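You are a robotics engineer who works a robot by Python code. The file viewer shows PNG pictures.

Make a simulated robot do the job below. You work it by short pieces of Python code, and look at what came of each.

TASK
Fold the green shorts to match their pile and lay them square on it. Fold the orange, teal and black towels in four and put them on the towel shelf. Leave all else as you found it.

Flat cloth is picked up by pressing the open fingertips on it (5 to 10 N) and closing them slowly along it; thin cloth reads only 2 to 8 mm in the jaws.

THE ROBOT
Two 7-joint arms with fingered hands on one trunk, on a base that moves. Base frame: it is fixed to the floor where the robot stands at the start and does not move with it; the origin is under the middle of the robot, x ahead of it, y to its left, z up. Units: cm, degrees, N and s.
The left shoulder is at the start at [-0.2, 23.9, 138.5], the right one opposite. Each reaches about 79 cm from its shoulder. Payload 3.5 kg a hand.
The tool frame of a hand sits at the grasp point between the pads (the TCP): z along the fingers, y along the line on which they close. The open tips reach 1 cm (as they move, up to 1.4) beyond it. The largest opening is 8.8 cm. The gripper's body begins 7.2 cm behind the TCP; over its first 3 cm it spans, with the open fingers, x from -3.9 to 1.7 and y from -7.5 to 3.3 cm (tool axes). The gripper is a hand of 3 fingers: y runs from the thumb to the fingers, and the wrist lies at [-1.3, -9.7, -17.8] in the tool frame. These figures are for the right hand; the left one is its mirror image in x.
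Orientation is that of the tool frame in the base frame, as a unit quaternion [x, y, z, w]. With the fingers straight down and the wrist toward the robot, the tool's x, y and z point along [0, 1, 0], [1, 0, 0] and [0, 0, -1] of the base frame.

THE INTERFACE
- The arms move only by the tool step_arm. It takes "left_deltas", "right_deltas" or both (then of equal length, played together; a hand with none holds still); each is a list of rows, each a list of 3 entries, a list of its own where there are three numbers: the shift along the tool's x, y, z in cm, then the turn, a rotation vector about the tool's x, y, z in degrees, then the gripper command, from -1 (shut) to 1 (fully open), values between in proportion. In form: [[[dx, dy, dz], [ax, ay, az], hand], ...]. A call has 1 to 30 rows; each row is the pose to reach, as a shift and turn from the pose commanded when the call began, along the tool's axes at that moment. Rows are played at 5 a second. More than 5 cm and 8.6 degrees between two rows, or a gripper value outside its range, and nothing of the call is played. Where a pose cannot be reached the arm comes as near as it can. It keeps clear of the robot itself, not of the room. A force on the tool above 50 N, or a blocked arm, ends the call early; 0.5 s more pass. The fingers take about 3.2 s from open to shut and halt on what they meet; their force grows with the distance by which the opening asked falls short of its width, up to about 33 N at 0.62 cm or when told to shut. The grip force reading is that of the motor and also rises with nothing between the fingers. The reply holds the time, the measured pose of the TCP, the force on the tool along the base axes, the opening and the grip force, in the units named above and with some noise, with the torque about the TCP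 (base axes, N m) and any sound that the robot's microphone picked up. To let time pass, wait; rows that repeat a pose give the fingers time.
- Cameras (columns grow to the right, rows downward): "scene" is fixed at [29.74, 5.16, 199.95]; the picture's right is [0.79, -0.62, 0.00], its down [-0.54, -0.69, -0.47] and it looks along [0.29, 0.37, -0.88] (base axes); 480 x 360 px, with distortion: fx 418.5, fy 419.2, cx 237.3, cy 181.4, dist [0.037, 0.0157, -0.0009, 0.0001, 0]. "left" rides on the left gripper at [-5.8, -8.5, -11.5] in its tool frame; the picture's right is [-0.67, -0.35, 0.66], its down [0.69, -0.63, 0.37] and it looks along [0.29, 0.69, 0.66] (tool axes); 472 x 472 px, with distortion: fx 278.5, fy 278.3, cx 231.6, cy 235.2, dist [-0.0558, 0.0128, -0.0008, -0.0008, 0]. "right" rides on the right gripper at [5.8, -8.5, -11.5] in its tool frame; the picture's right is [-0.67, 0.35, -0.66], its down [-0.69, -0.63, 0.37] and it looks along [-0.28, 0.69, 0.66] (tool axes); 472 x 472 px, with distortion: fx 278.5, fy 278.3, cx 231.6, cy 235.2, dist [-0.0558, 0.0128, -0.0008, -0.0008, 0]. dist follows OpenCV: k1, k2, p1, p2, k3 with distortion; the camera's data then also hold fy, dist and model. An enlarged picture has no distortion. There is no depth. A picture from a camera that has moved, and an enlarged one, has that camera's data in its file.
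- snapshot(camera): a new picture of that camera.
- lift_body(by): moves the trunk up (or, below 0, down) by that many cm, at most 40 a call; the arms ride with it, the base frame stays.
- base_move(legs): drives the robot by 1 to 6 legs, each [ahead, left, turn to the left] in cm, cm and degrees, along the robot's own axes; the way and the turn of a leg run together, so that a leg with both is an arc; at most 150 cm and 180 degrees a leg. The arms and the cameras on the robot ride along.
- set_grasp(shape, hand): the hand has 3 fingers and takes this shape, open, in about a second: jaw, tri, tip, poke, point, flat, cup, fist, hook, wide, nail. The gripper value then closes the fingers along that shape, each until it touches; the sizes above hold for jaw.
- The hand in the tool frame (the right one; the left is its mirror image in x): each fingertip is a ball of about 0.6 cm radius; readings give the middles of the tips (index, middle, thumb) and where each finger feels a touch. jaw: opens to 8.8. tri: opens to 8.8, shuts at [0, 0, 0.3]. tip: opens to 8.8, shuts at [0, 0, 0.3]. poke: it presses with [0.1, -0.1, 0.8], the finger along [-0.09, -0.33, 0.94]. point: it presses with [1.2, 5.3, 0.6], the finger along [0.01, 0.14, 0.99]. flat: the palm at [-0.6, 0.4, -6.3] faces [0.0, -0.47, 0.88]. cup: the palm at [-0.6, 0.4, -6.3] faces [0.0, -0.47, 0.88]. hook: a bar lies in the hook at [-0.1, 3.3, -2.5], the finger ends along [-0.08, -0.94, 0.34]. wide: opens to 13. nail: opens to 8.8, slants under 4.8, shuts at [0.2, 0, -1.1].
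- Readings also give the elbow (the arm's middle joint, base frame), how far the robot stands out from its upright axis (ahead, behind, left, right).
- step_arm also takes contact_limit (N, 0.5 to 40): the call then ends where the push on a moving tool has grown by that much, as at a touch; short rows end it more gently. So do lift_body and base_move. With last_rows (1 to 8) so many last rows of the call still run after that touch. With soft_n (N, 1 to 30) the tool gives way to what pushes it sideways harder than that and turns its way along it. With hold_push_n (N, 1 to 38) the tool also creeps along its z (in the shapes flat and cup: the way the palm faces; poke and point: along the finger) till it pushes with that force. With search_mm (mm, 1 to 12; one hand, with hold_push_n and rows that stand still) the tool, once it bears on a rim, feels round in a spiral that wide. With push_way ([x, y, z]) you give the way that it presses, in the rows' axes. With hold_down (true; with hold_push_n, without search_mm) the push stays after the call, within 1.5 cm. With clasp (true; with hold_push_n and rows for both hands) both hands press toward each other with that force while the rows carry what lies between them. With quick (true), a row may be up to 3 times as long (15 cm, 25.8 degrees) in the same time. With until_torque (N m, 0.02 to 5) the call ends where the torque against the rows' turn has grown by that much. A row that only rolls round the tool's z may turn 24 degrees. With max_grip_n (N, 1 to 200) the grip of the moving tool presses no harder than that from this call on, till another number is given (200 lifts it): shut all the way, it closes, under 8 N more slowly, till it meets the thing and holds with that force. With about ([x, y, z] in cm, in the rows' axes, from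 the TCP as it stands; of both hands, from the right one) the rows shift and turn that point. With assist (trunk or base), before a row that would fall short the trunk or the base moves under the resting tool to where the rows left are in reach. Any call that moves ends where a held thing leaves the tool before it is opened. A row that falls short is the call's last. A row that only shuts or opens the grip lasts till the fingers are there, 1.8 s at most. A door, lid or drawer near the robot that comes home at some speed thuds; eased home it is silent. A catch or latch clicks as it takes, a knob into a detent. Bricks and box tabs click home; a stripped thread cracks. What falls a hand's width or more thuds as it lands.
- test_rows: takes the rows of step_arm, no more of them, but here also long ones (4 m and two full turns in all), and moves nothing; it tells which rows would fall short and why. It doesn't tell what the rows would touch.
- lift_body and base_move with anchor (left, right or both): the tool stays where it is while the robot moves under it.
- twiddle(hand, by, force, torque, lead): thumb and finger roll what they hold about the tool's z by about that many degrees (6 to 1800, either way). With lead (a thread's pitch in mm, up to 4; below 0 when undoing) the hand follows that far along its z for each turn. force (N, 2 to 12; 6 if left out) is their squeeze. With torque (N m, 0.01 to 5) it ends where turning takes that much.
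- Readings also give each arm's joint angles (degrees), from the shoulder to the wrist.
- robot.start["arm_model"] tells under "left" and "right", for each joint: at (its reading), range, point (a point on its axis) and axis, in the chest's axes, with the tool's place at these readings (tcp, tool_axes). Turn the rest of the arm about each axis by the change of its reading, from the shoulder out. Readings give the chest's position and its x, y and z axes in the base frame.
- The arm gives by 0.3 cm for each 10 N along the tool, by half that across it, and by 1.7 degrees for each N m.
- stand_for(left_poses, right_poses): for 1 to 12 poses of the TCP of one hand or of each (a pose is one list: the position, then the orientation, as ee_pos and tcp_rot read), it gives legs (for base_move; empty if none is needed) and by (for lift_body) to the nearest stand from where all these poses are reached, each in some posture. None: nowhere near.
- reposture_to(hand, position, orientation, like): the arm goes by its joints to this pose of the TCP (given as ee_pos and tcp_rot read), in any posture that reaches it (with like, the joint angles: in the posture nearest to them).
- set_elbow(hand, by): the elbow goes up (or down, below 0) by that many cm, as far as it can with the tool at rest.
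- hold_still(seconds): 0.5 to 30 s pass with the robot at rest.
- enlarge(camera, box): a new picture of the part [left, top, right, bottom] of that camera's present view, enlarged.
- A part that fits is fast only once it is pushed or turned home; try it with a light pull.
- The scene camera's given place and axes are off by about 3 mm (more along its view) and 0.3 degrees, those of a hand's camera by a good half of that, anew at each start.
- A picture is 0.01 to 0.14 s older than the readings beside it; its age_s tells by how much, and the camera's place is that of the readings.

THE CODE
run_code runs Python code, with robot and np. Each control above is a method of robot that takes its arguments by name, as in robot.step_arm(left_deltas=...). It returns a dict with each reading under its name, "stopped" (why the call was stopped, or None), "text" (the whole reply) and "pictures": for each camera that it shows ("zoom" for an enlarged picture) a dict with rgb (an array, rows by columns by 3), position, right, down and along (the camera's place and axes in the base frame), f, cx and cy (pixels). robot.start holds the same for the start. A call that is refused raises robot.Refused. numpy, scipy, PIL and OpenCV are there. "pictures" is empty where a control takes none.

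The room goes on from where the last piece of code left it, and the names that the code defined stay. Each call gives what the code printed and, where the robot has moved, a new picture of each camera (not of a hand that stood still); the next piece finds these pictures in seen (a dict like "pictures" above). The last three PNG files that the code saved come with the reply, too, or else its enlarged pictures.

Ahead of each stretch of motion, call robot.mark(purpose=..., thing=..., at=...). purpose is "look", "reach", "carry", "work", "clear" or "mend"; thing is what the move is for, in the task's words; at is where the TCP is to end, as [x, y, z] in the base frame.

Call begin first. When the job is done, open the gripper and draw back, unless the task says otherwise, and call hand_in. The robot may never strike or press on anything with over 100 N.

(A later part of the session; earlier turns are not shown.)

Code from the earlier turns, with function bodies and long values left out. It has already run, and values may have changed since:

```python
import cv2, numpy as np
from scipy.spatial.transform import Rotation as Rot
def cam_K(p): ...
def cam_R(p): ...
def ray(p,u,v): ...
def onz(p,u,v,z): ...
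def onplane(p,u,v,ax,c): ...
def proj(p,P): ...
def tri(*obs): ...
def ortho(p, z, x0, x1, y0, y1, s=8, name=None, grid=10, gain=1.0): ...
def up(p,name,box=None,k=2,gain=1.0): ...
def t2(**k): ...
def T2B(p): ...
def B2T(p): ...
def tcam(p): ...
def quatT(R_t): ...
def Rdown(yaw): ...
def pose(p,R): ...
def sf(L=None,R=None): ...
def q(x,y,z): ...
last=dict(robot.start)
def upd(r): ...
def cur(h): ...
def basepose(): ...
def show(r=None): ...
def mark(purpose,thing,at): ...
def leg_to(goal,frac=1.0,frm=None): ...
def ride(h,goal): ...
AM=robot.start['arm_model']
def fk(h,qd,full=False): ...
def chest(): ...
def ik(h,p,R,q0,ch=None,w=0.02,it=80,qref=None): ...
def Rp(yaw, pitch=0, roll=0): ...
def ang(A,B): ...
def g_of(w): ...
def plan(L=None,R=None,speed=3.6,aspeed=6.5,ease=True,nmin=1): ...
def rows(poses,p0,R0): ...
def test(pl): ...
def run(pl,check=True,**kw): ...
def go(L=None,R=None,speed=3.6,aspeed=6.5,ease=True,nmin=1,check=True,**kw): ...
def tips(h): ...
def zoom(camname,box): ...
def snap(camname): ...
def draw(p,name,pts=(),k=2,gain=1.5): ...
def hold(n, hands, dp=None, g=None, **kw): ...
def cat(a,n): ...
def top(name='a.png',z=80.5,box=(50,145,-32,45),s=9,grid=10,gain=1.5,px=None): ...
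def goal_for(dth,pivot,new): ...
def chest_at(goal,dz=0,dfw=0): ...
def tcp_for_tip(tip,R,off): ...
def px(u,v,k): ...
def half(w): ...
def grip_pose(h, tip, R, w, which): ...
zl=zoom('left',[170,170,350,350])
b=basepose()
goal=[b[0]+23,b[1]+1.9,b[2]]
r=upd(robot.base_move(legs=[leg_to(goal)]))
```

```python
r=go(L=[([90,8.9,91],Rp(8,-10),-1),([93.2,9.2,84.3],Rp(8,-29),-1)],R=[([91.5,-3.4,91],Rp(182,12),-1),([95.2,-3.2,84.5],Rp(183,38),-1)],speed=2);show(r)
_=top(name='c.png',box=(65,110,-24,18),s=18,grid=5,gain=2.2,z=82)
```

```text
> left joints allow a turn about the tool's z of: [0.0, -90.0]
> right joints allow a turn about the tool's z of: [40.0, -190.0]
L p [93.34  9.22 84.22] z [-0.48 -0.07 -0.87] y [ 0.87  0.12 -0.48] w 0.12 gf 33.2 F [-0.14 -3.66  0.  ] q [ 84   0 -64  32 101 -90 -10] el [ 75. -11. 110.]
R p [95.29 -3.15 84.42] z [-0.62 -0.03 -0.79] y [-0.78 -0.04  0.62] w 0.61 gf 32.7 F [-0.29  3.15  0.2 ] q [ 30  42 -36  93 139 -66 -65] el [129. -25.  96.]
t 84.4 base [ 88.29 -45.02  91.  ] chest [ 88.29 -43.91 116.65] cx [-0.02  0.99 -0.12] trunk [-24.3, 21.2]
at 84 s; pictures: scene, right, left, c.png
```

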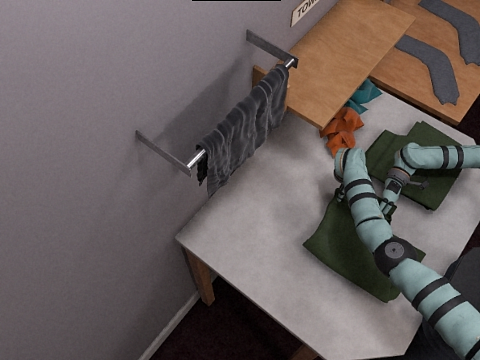

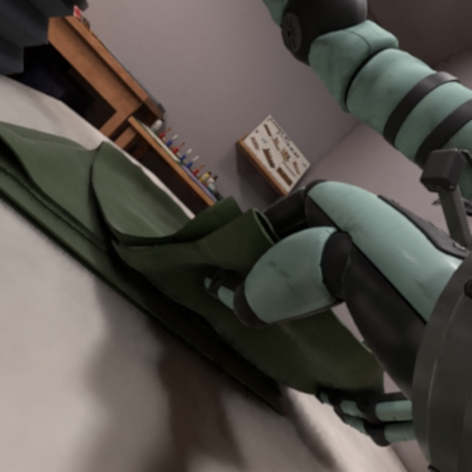

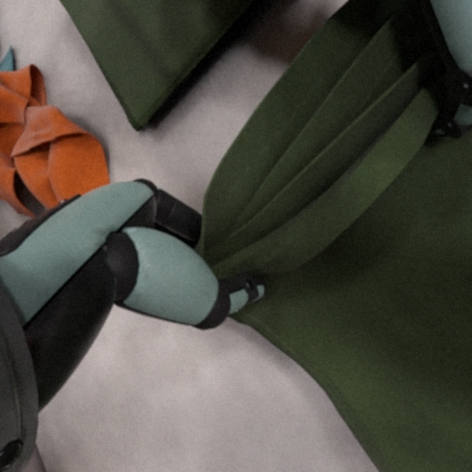

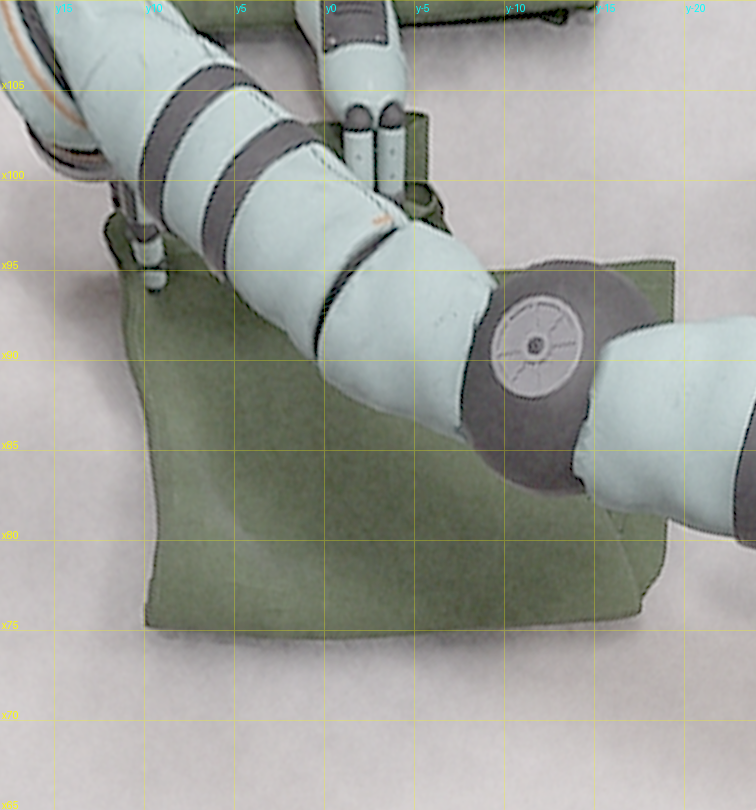

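```python
mark('clear','green shorts',[103,-3,90])
g45=g_of(4.5)
pl=plan(L=[([94.2,9.1,84.0],Rp(8,-26),g_of(2)),([96,9.1,83.6],Rp(8,-20),g45),([101,9.3,83.4],Rp(8,-8),g45),([102,8,89],Rp(12,0),g45)],
        R=[([96.2,-3.2,84.1],Rp(183,35),g_of(2)),([98,-3.2,83.6],Rp(183,28),g45),([103,-3.0,83.4],Rp(183,12),g45),([104,-4,90],Rp(175,5),g45)],speed=0.9,aspeed=4)
print(len(pl['left']),test(pl))
r=run(pl);show(r)
_=top(name='c.png',box=(65,110,-24,18),s=18,grid=5,gain=2.2,z=82)
```

```text
18 every row is in reach
> left joints allow a turn about the tool's z of: [30.0, -100.0]
> right joints allow a turn about the tool's z of: [110.0, -110.0]
L p [101.79   7.94  89.09] z [-0.  0. -1.] y [ 0.98  0.21 -0.  ] w 4.44 gf 0.1 F [ 0.84 -1.22 -0.4 ] q [ 81  11 -66  59 101 -61  -6] el [ 69. -10. 109.]
R p [103.81  -3.98  90.14] z [-0.08  0.   -1.  ] y [-0.99  0.08  0.08] w 4.32 gf 0.1 F [ 1.19 -0.18  0.  ] q [ 44  67 -45 116 115 -64 -21] el [136. -23. 108.]
t 89.1 base [ 88.29 -45.02  91.  ] chest [ 88.32 -43.91 116.63] cx [-0.02  0.99 -0.12] trunk [-24.3, 21.2]
at 89 s; pictures: scene, right, left, c.png
```

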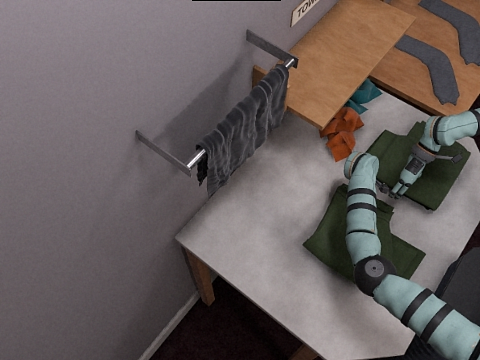

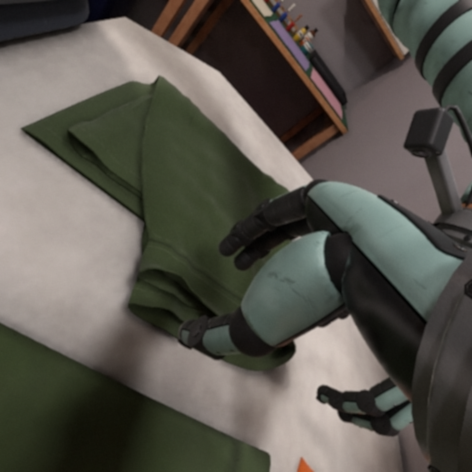

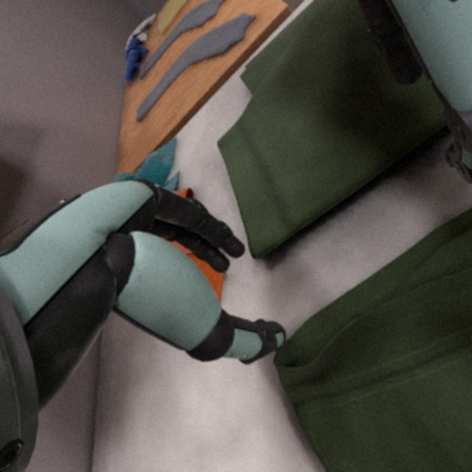

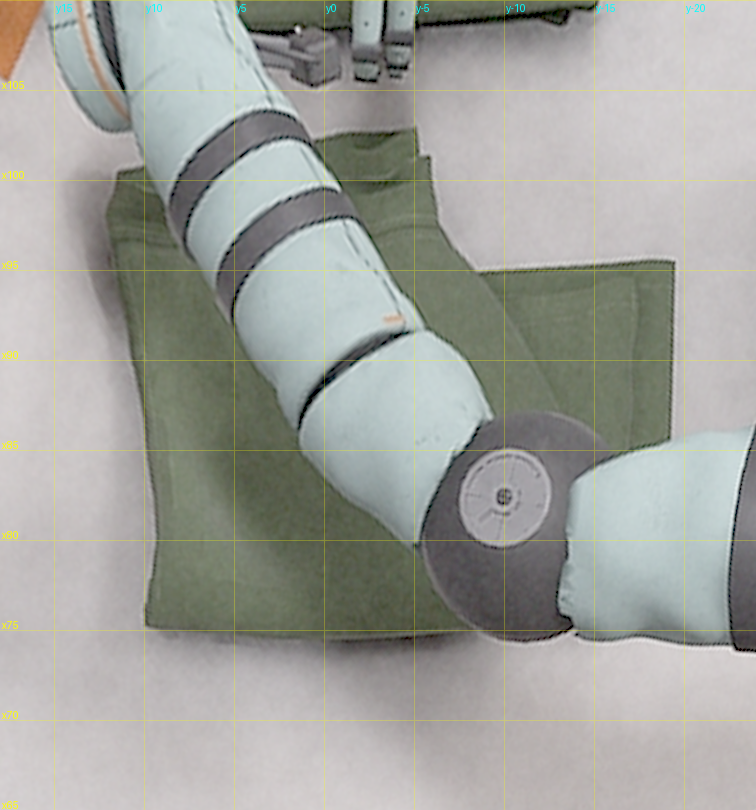

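```python
qn=[40,25,-20,90,55,-100,55]
for goal in ([70,-50,70],[66,-48,60],[60,-46,50],[74,-50,80]):
    print(goal)
    for h,p,R in(('left',[76.5,6.5,81.5],Rp(8,14)),('right',[77,-12.5,81.5],Rp(8,14)),('left',[80,6.5,110],Rp(20,14)),('right',[84,-12.5,110],Rp(20,14))):
        qq,e1,e2,pts=ik(h,p,R,last[h+'_joint angles'] if h=='left' else qn,ch=chest_at(goal));print('  ',h,qq.round(),round(e1,1),round(e2,1),pts[3].round())
```

```text
[70, -50, 70]
   left [ 50.  49. -55.  82. 107. -40. -32.] 0.0 0.0 [ 40. -11. 103.]
   right [  27.  -21.  -40.   69.   12. -162.  170.] 9.0 8.6 [ 85. -40.  91.]
   left [ 81.  62. -55. 100. 104. -60.  23.] 0.0 0.0 [ 40.  -7. 119.]
   right [  52.  -21.  -18.  106.  -18. -162.  105.] 13.2 21.2 [ 87. -30.  97.]
[66, -48, 60]
   left [ 47.  61. -61.  95.  93. -26. -15.] 0.0 0.0 [ 38.  -4. 106.]
   right [  26.  -21.  -50.   72.   16. -162.  166.] 6.4 7.0 [ 82. -41.  91.]
   left [ 79.  74. -55. 111.  97. -58.  36.] 0.0 0.0 [ 39.  -2. 121.]
   right [  50.  -21.  -23.  107.  -10. -162.  103.] 13.0 20.0 [ 86. -32.  97.]
[60, -46, 50]
   left [ 43.  67. -60. 103.  65. -23.  16.] 0.0 0.0 [ 36.   1. 107.]
   right [  25.  -21.  -54.   77.    8. -149.  149.] 2.7 3.0 [ 77. -42.  91.]
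   left [ 79.  80. -56. 117.  90. -59.  50.] 0.0 0.0 [ 38.   3. 122.]
   right [  51.  -21.  -24.  108.    1. -162.  100.] 11.1 15.9 [ 82. -33.  97.]
[74, -50, 80]
   left [ 55.  38. -54.  73. 113. -49. -40.] 0.0 0.0 [ 43. -14. 102.]
   right [  22.  -21.  -32.   72.    2. -162.  170.] 11.4 11.8 [ 87. -39.  90.]
   left [ 84.  52. -54.  92. 109. -62.  14.] 0.0 0.0 [ 42. -10. 118.]
   right [  50.  -21.  -17.  108.  -26. -162.  106.] 13.0 22.9 [ 87. -28.  97.]
at 89 s; pictures: none, as the robot has not moved
```

```python
rng=np.random.default_rng(0)
def ikm(h,p,R,ch=None,n=10,zmin=90):
    lo,hi=np.array(AM[h]['range']).T;out=[]
    seeds=[last[h+'_joint angles'],[40,45,-30,100,65,-110,80],[45,20,-40,90,50,-110,100],[50,10,-60,80,20,-100,130]]+[np.r_[rng.uniform([0,-10,-90,50],[90,80,10,130]),rng.uniform([-100,-150,-150],[160,-20,170])] for _ in range(n)]
    for s in seeds:
        qq,e1,e2,pts=ik(h,p,R,s,ch=ch,it=50)
        if e1<.2 and e2<.5: out.append((min(np.min(qq-lo),np.min(hi-qq),25)+min(pts[3][2]-zmin,6),qq,pts[3]))
    if not out: return None
    out.sort(key=lambda a:-a[0]);return round(out[0][0]),out[0][1].round(),out[0][2].round()
for goal in ([68,-52,70],[62,-50,60],[56,-46,50]):
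    print(goal)
    for yaw in (15,30,45):
        print('  ',yaw,ikm('right',[77,-12.5,81.5],Rp(yaw,14),chest_at(goal),n=5))
    print('   L',ikm('left',[76.5,6.5,81.5],Rp(8,14),chest_at(goal),n=0))
```

```text
[68, -52, 70]
   15 None
   30 (10, array([  33.,  -14.,  -55.,   83.,   25., -154.,  153.]), array([ 87., -39.,  91.]))
   45 (19, array([  36.,   -4.,  -61.,   93.,   25., -143.,  140.]), array([ 91., -39.,  90.]))
   L (31, array([ 53.,  44., -54.,  75., 109., -43., -34.]), array([ 41., -12., 103.]))
[62, -50, 60]
   15 (8, array([  78.,   -3.,  -92.,   79.,  112., -162., -144.]), array([ 89., -28., 105.]))
   30 (15, array([  35.,   -9.,  -60.,   89.,   26., -147.,  145.]), array([ 85., -41.,  91.]))
   45 (23, array([  37.,    0.,  -65.,   98.,   24., -134.,  131.]), array([ 89., -41.,  90.]))
   L (31, array([ 51.,  53., -60.,  86.,  95., -31., -17.]), array([ 38.,  -6., 105.]))
[56, -46, 50]
   15 (12, array([  33.,  -11.,  -58.,   87.,   25., -152.,  150.]), array([ 78., -41.,  90.]))
   30 (21, array([  35.,   -3.,  -64.,   97.,   25., -140.,  136.]), array([ 83., -43.,  90.]))
   45 (29, array([  50.,   10.,  -77.,  105.,   39., -132.,  139.]), array([ 91., -40.,  94.]))
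   L (31, array([ 46.,  60., -60.,  98.,  64., -27.,  18.]), array([ 36.,   2., 105.]))
at 89 s; pictures: none, as the robot has not moved
```

```python
goal=[64,-50,62]
mark('reach','green shorts',[77,-13,86])
r=upd(robot.base_move(legs=[leg_to(goal)]));show(r)
pk=top(name='c.png',box=(65,110,-24,18),s=18,grid=5,gain=2.2,z=82)
g6=g_of(6.2)
pl=plan(L=[([88,0,89],Rp(-3,6),g6),([77,6.4,86],Rp(8,14),g6)],R=[([87,-18,89],Rp(92,6),g6),([77,-13.2,86],Rp(40,14),g6)],speed=3.6,aspeed=7.5)
print(len(pl['left']),test(pl))
```

```text
L p [101.77 -10.47  89.09] z [ 0.  0. -1.] y [ 0.96 -0.29 -0.  ] w 4.44 gf 0.1 F [-0.42  0.41 -0.1 ] q [ 81  11 -66  58 101 -61  -6] el [ 64. -10. 109.]
R p [ 97.69 -21.89  90.12] z [-0.07  0.04 -1.  ] y [-0.83  0.56  0.08] w 4.32 gf 0.2 F [-0.07 -1.63  0.3 ] q [ 44  67 -45 116 115 -64 -21] el [117. -54. 108.]
t 91.5 base [ 64.05 -49.9   61.9 ] chest [ 64.69 -49.18 116.63] cx [ 0.47  0.87 -0.12] trunk [-24.3, 21.2]
16 every row is in reach
at 92 s; pictures: scene, right, left, c.png
```

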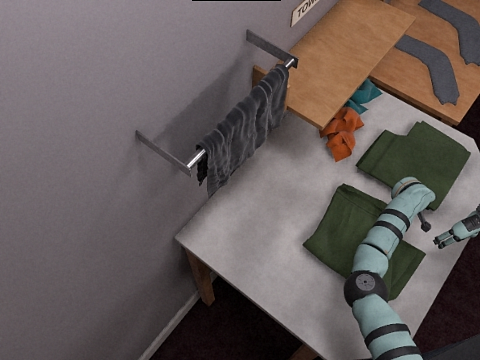

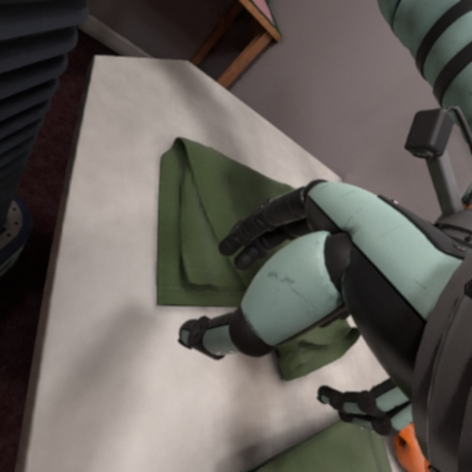

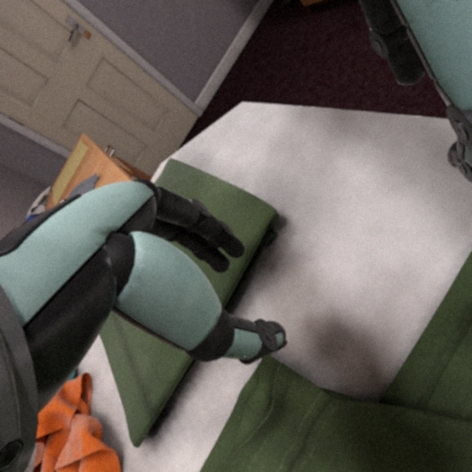

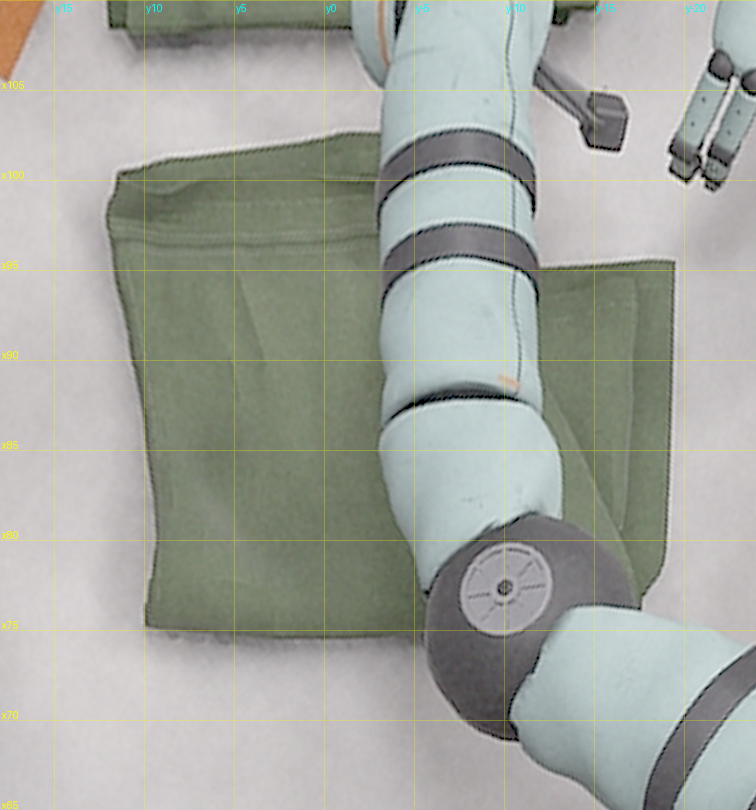

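```python
r=run(pl);show(r)
for h,n in(('left','a.png'),('right','b.png')):
    z=zoom(h,[100,140,430,470]);T=tips(h);T2=T.copy();T2[:2,2]=82.3;T2[2,2]=80.3
    draw(z,n,list(T2),k=1.7,gain=2.0);print(h,T)
```

```text
> left joints allow a turn about the tool's z of: [220.0, 0.0]
> right joints allow a turn about the tool's z of: [0.0, -360.0]
L p [76.99  6.37 85.97] z [ 0.24  0.03 -0.97] y [0.96 0.13 0.24] w 6.21 gf 0.0 F [-0.07 -1.63  0.6 ] q [ 52  56 -55  92  95 -38 -11] el [ 37.  -6. 106.]
R p [ 76.97 -13.2   85.94] z [ 0.19  0.15 -0.97] y [0.74 0.62 0.24] w 6.23 gf 0.1 F [-0.22  0.36  0.2 ] q [  35   -7  -60  101   30 -154  139] el [ 87. -41.  90.]
t 95.9 base [ 64.06 -49.9   61.9 ] chest [ 64.44 -49.08 116.59] cx [ 0.47  0.87 -0.12] trunk [-24.3, 21.2]
left [[80.66  6.33 86.59]
 [80.39  7.84 86.53]
 [73.51  5.83 84.75]]
right [[ 79.5  -10.45  86.59]
 [ 80.36 -11.53  86.51]
 [ 74.21 -15.51  84.78]]
at 96 s; pictures: scene, right, left, a.png, b.png
```

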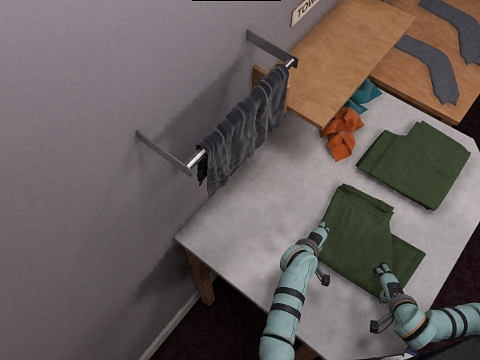

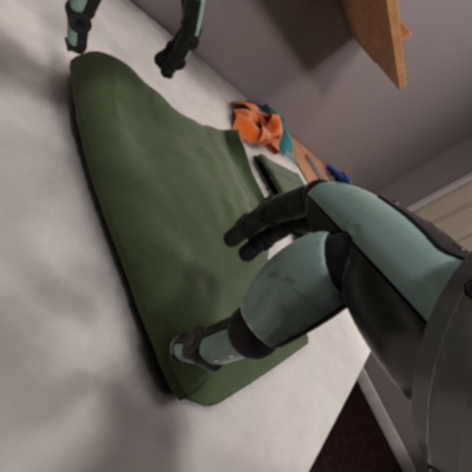

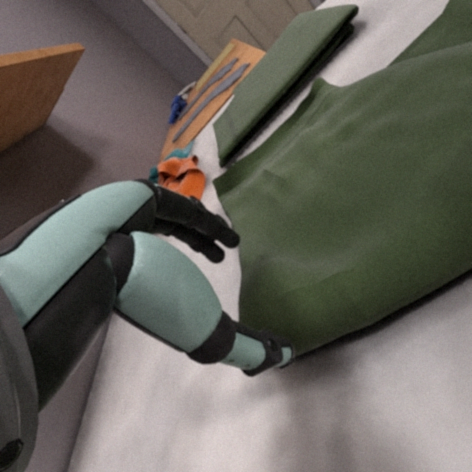

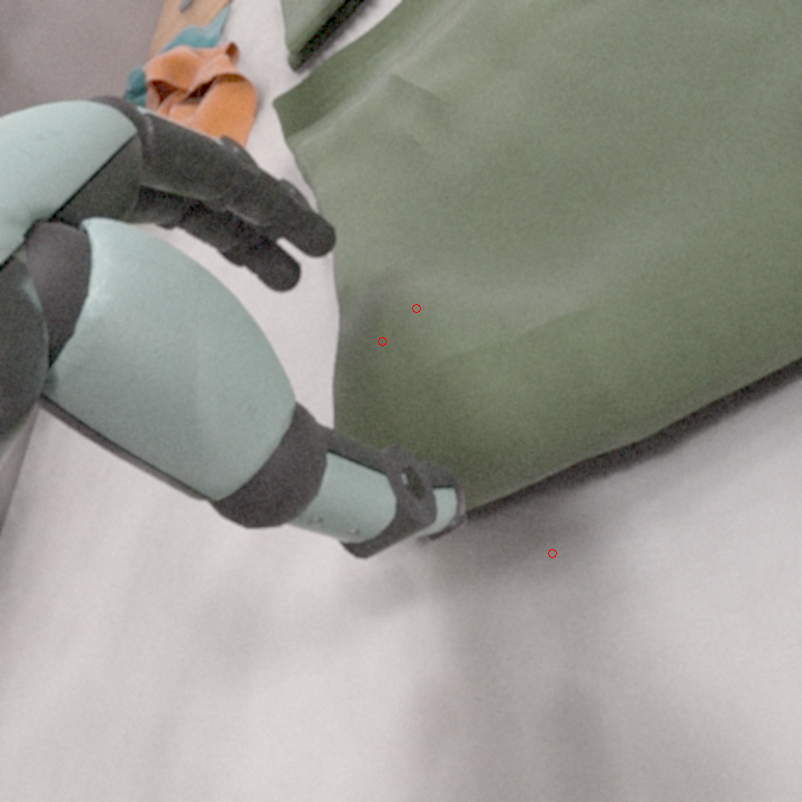

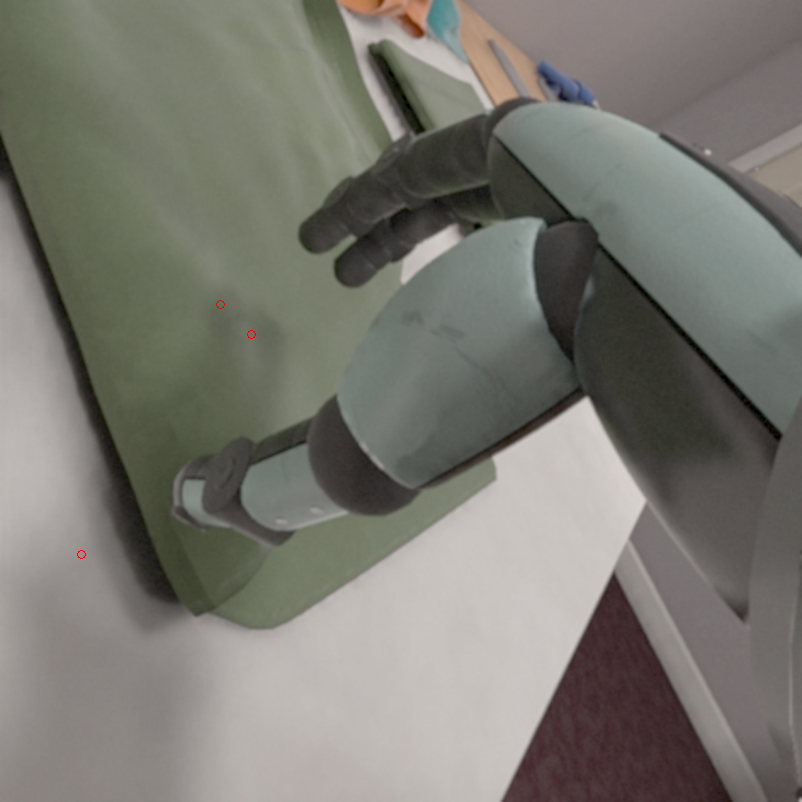

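```python
def scoop(h,start,yaw,steps,which='t'):
    d=np.array([np.cos(np.radians(yaw)),np.sin(np.radians(yaw)),0]);out=[]
    for s,w,pit,z in steps:
        R=Rp(yaw,pit);tip=np.array([start[0],start[1],z])+d*s
        out.append((grip_pose(h,tip,R,w,which),R,g_of(w)))
    return out
mark('reach','green shorts',[77.2,-13,82])
st0=[(0,6.2,12,80.9)]
r=go(L=scoop('left',[73.6,5.6],8,st0),R=scoop('right',[74.2,-15.3],40,st0),speed=1.5);show(r);print(tips('left'),tips('right'))
st=[(2,4.1,15,80.85),(3.6,2.1,21,80.85),(4.7,0,27,80.9)]
pl=cat(plan(L=scoop('left',[73.6,5.6],8,st),R=scoop('right',[74.2,-15.3],40,[(a*1.1,b,c,d) for a,b,c,d in st]),speed=0.22,aspeed=1.3,ease=False),3);print(len(pl['left']))
mark('work','green shorts',pl['right'][-1][0])
r=run(pl);show(r);print(tips('left'),tips('right'))
for h,n in(('left','a.png'),('right','b.png')):
    draw(zoom(h,[100,140,430,470]),n,k=1.7,gain=2.2)
```

```text
> left joints allow a turn about the tool's z of: [220.0, 0.0]
> right joints allow a turn about the tool's z of: [10.0, -120.0]
L p [77.16  6.14 81.95] z [ 0.21  0.03 -0.98] y [0.97 0.14 0.21] w 6.21 gf 0.0 F [-0.07 -0.29  1.7 ] q [ 50  52 -56  87  93 -37 -14] el [ 39.  -7. 104.]
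R p [ 77.03 -12.93  81.94] z [ 0.16  0.14 -0.98] y [0.75 0.63 0.21] w 6.23 gf 0.1 F [-0.16  0.65 -1.1 ] q [  41   -1  -66   97   41 -150  151] el [ 91. -39.  92.]
t 97.1 base [ 64.06 -49.9   61.9 ] chest [ 64.44 -49.08 116.63] cx [ 0.47  0.87 -0.12] trunk [-24.3, 21.2]
[[80.85  6.1  82.46]
 [80.57  7.62 82.41]
 [73.65  5.6  80.83]] [[ 79.58 -10.17  82.48]
 [ 80.44 -11.25  82.39]
 [ 74.24 -15.25  80.89]]
18
> left joints allow a turn about the tool's z of: [220.0, 0.0]
> right joints allow a turn about the tool's z of: [10.0, -140.0]
L p [78.66  6.3  81.66] z [ 0.45  0.07 -0.89] y [0.88 0.12 0.45] w 1.13 gf 32.6 F [-1.78 -2.35  4.5 ] q [ 40  46 -45  83 106 -29 -41] el [ 38. -10.  99.]
R p [ 78.44 -11.76  81.58] z [ 0.35  0.29 -0.89] y [0.68 0.57 0.45] w 1.1 gf 33.3 F [-1.02  1.78  2.5 ] q [  41   -2  -73   90   24 -146  149] el [ 90. -39.  92.]
t 100.8 base [ 64.06 -49.9   61.9 ] chest [ 64.36 -49.19 116.61] cx [ 0.47  0.87 -0.12] trunk [-24.3, 21.2]
[[79.96  5.93 81.86]
 [79.69  7.24 82.05]
 [78.4   6.02 81.58]] [[ 78.97 -10.52  81.84]
 [ 80.07 -11.47  81.95]
 [ 78.21 -11.92  81.62]]
at 101 s; pictures: scene, right, left, a.png, b.png
```

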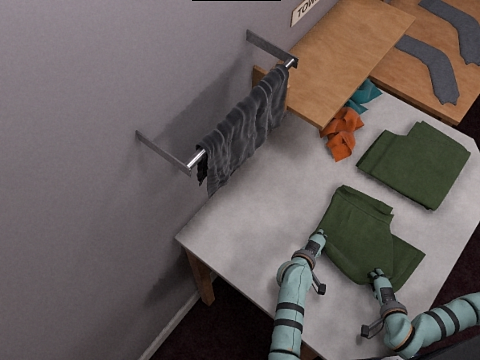

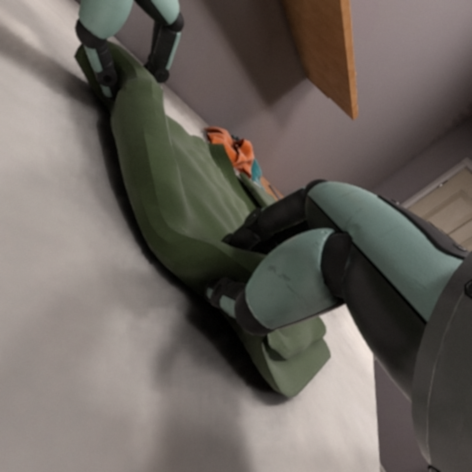

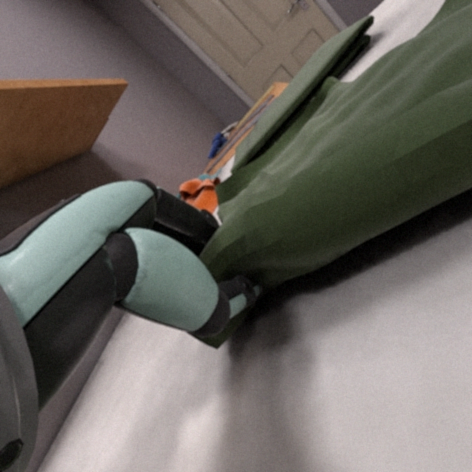

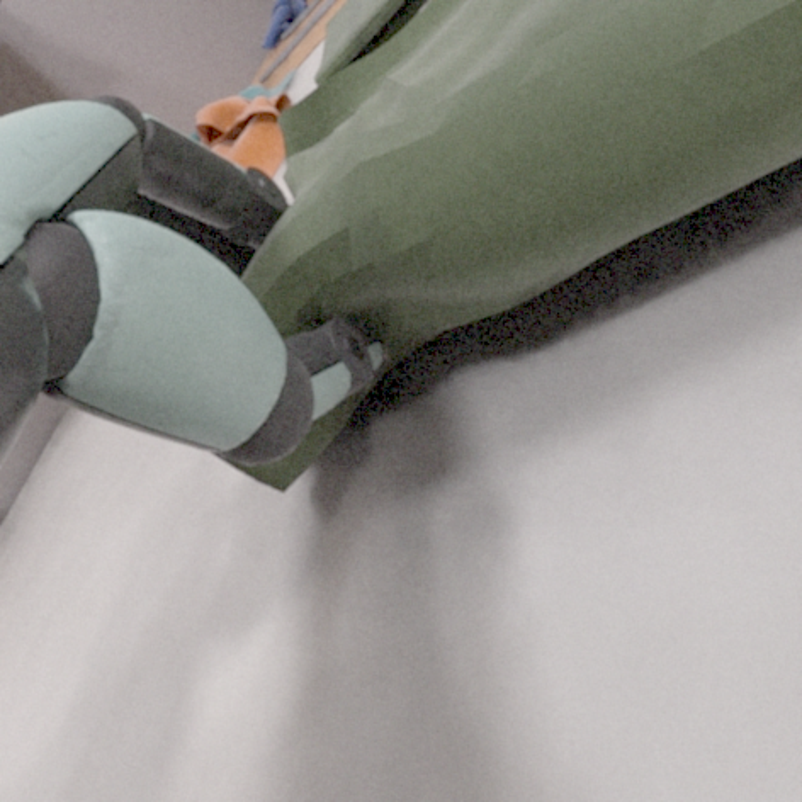

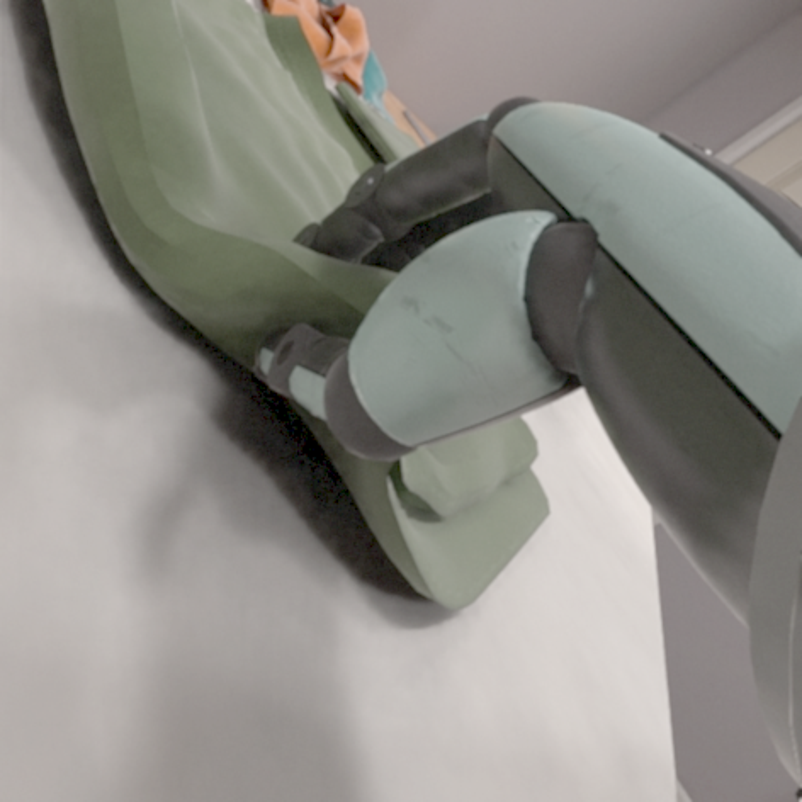

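```python
def pkg(M,phi,pit,half=9.03,g=-1):
    Rz=Rot.from_euler('z',phi,degrees=True).as_matrix();o=Rz@np.array([0.11,half,0])
    return (np.array(M)+o,Rp(8+phi,pit),g),(np.array(M)-o,Rp(40+phi,pit),g)
def two(ws): return dict(L=[w[0] for w in ws],R=[w[1] for w in ws])
pl=plan(**two([pkg([80,-2.7,88],0,24,9.2),pkg([87,-2.7,98],4,18,9.3)]),speed=2.5);print(test(pl))
mark('carry','green shorts',[87,-12,111])
r=run(pl);r=upd(robot.lift_body(by=13));show(r)
draw(zoom('scene',[290,150,460,320]),'c.png',k=2,gain=2.2)
```

```text
every row is in reach
> left joints allow a turn about the tool's z of: [90.0, -110.0]
> right joints allow a turn about the tool's z of: [10.0, -360.0]
L p [ 86.62   6.62 110.65] z [ 0.3   0.06 -0.95] y [0.93 0.19 0.31] w 0.78 gf 33.4 F [ 0.53 -1.67 -0.4 ] q [ 62  40 -50  79  91 -50   4] el [ 46.  -7. 122.]
R p [ 87.67 -11.87 110.77] z [ 0.22  0.21 -0.95] y [0.69 0.66 0.31] w 0.93 gf 32.8 F [-0.21  1.28 -0.2 ] q [  40    3  -42  114   40 -153  120] el [ 94. -40. 108.]
t 105.5 base [ 64.06 -49.9   61.9 ] chest [ 63.1  -51.77 129.88] cx [ 0.47  0.88 -0.02] trunk [-37.3, 8.2]
at 106 s; pictures: scene, right, left, c.png
```

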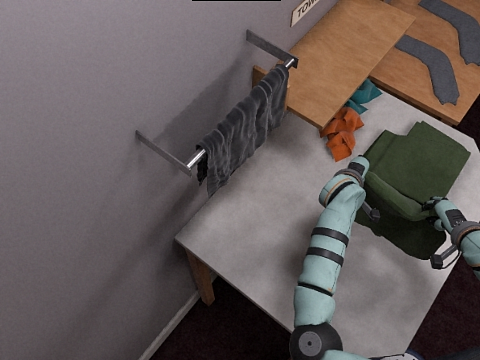

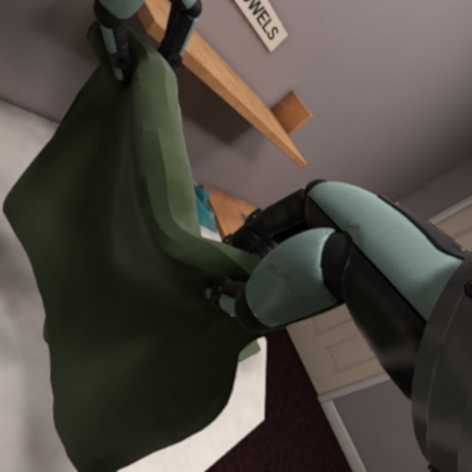

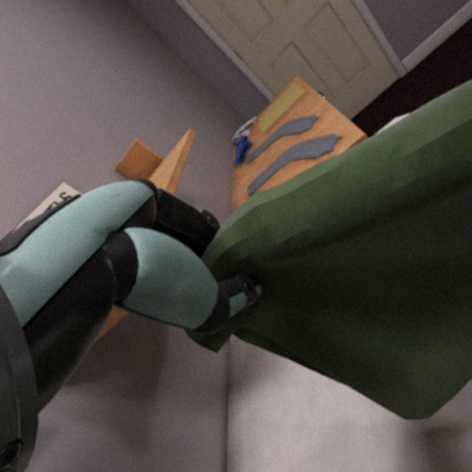

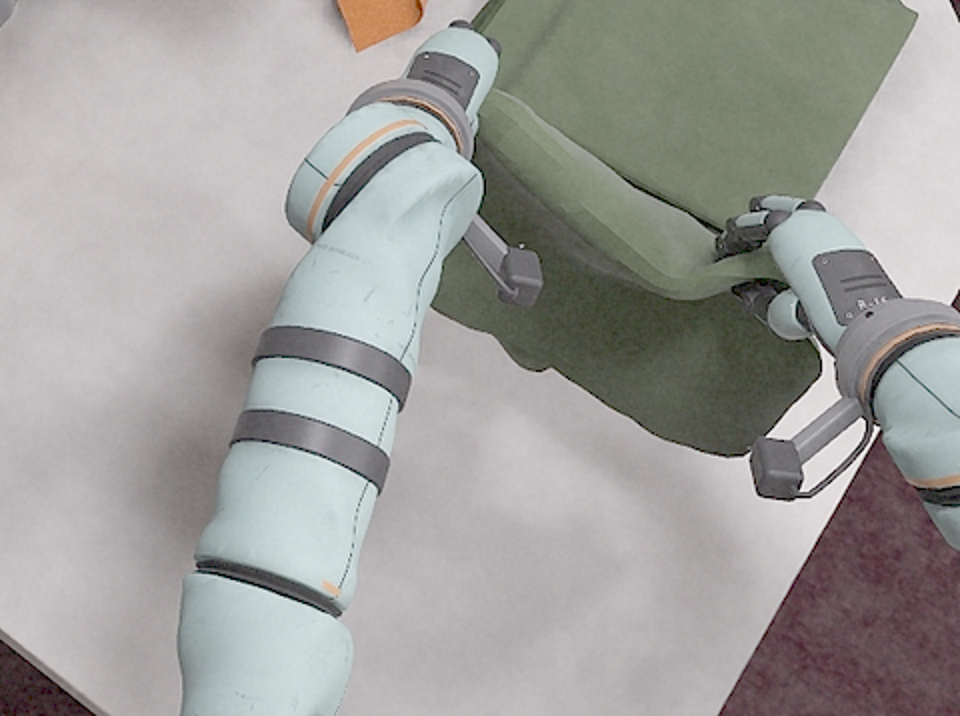

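```python
goal=[118,-51,90]
mark('carry','green shorts',[130,6,110])
r=upd(robot.base_move(legs=[leg_to(goal)]));show(r)
pl=plan(**two([pkg([119,4,110.6],60,16,9.3),pkg([121,6,110.4],88.5,14,9.3)]),speed=2.5,aspeed=5);print(test(pl))
r=run(pl);show(r)
draw(zoom('scene',[330,60,480,220]),'c.png',k=2,gain=2.2)
```

```text
L p [109.71   9.8  110.76] z [ 0.23  0.2  -0.95] y [0.71 0.63 0.31] w 0.67 gf 33.7 F [ 0.43 -1.23 -0.5 ] q [ 62  41 -50  79  91 -50   4] el [ 81. -22. 122.]
R p [119.84  -5.72 110.87] z [ 0.08  0.3  -0.95] y [0.26 0.91 0.31] w 0.9 gf 33.0 F [-0.02  1.24 -0.8 ] q [  40    3  -42  114   40 -153  120] el [139. -27. 108.]
t 110.8 base [118.53 -50.1   91.8 ] chest [118.54 -52.53 129.86] cx [-0.03  1.   -0.02] trunk [-37.3, 8.2]
every row is in reach
> left joints allow a turn about the tool's z of: [150.0, -80.0]
> right joints allow a turn about the tool's z of: [100.0, -250.0]
L p [111.56   6.33 110.42] z [-0.03  0.24 -0.97] y [-0.11  0.96  0.25] w 0.58 gf 32.7 F [ 2.58 -0.81 -0.1 ] q [  61   27  -50   95   50 -106  100] el [ 87. -21. 119.]
R p [130.18   5.51 110.42] z [-0.15  0.19 -0.97] y [-0.61  0.76  0.24] w 0.84 gf 32.8 F [ 0.04  0.61 -0.2 ] q [ 49  48 -38 100  74 -65  31] el [159. -25. 119.]
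t 115.4 base [118.53 -50.1   91.8 ] chest [118.58 -52.54 129.89] cx [-0.03  1.   -0.02] trunk [-37.3, 8.2]
at 116 s; pictures: scene, right, left, c.png
```

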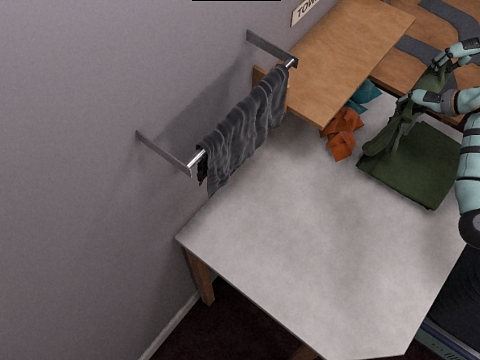

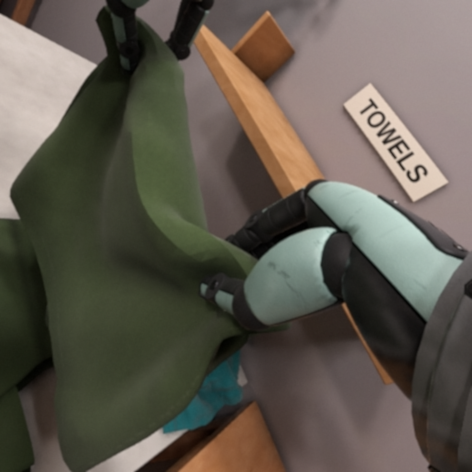

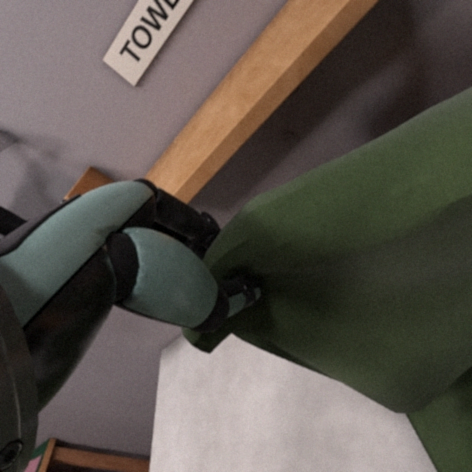

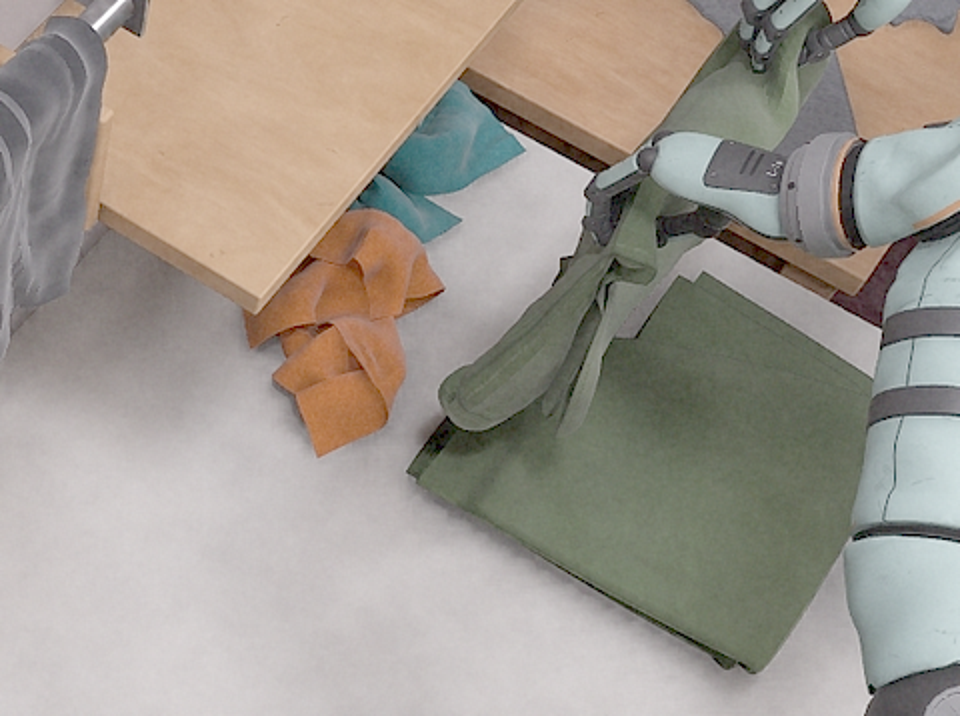

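```python
PL,PR=snap('left'),snap('right');zs=zoom('scene',[330,60,480,220])
print('hem inner',tri((PL,406,413),(PR,10,192),(zs,*px(560,436,2))))
print('hem outer (on planes)',[onplane(PR,72,472,0,u) for u in (132,134,136)])
print('waist',[onplane(zs,*px(470,428,2),0,u) for u in (107,109,111)])
draw(PR,'a.png',k=2,gain=2);draw(zoom('scene',[370,30,480,160]),'b.png',k=2,gain=2.2)
```

```text
hem inner (array([110.86,   3.72,  91.63]), [0.46, 0.15, 0.46])
hem outer (on planes) [array([132.  ,  -8.02, 122.86]), array([134.  ,  -3.51, 110.92]), array([136.  ,   1.  ,  98.98])]
waist [array([107.  ,   9.12,  92.59]), array([109. ,   9.4,  89.8]), array([111.  ,   9.68,  87.  ])]
at 117 s; pictures: a.png, b.png
```

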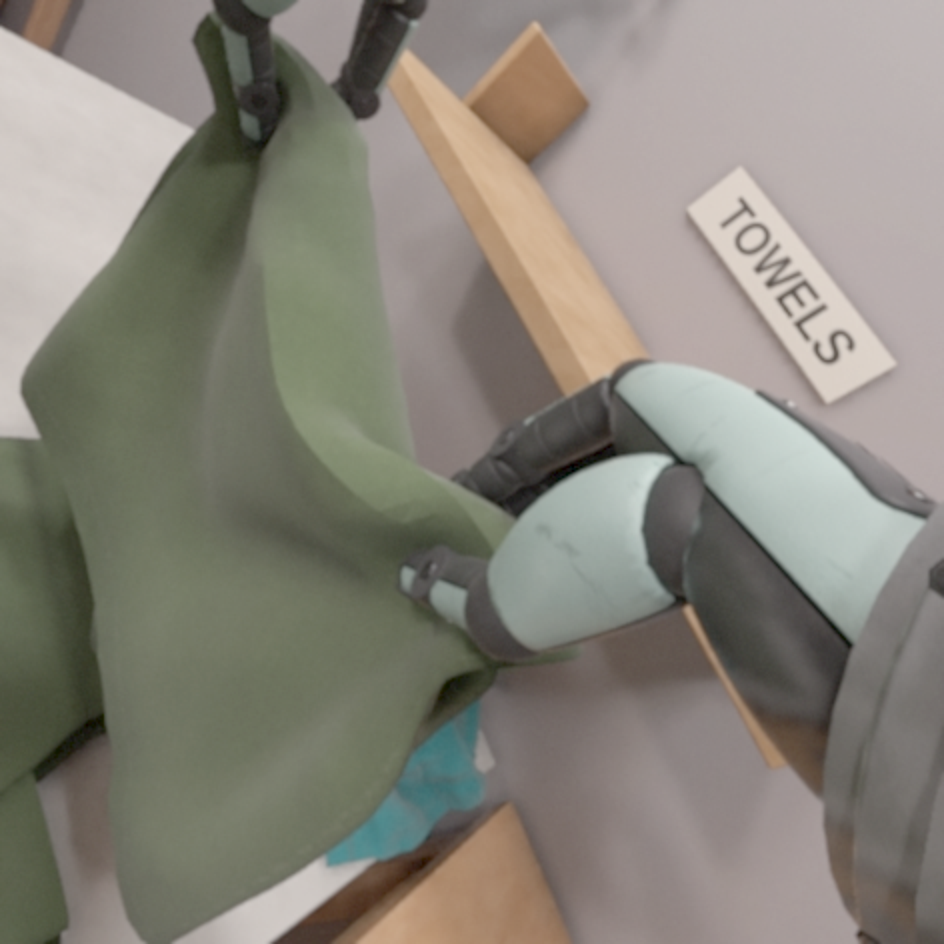

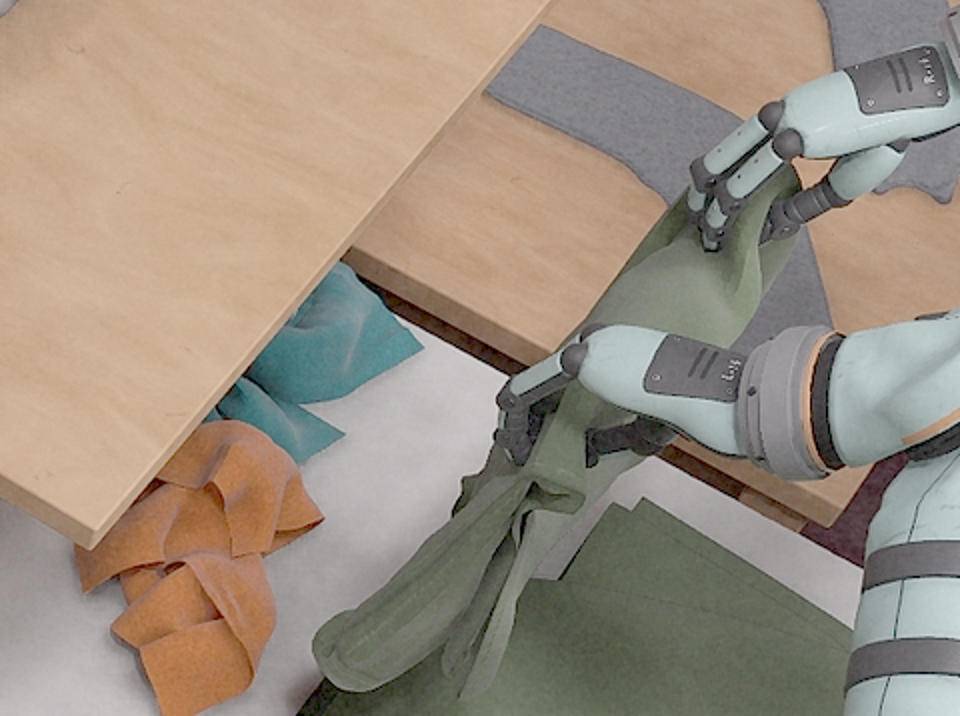

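```python
mark('carry','green shorts',[130,-10.5,87.5])
pl=plan(**two([pkg([121,11,108.5],88.5,14,9.2),pkg([121,10,104.5],88.5,15,9.2),pkg([121,7.3,100.8],88.5,17,9.2),pkg([121,0,95],88.5,22,9.2),pkg([121,-10,87.5],88.5,28,9.1)]),speed=1.8,aspeed=5);print(len(pl['left']),test(pl))
r=run(pl);show(r)
pk=top(name='c.png',box=(100,148,-24,24),s=18,grid=5,gain=2.2,z=84)
```

```text
22 every row is in reach
> left joints allow a turn about the tool's z of: [210.0, -60.0]
> right joints allow a turn about the tool's z of: [40.0, -260.0]
L p [112.05  -9.76  87.52] z [-0.05  0.46 -0.89] y [-0.1   0.88  0.46] w 0.55 gf 32.8 F [ 1.19 -1.51  1.4 ] q [ 30  24 -77 100  -2 -99 126] el [ 86. -34. 105.]
R p [130.12 -10.34  87.5 ] z [-0.29  0.37 -0.88] y [-0.55  0.69  0.47] w 0.81 gf 33.1 F [0.43 0.52 0.3 ] q [  1  36 -36 106  29 -22  12] el [159. -45. 104.]
t 121.8 base [118.53 -50.1   91.8 ] chest [118.58 -52.78 129.84] cx [-0.03  1.   -0.02] trunk [-37.3, 8.2]
at 122 s; pictures: scene, right, left, c.png
```

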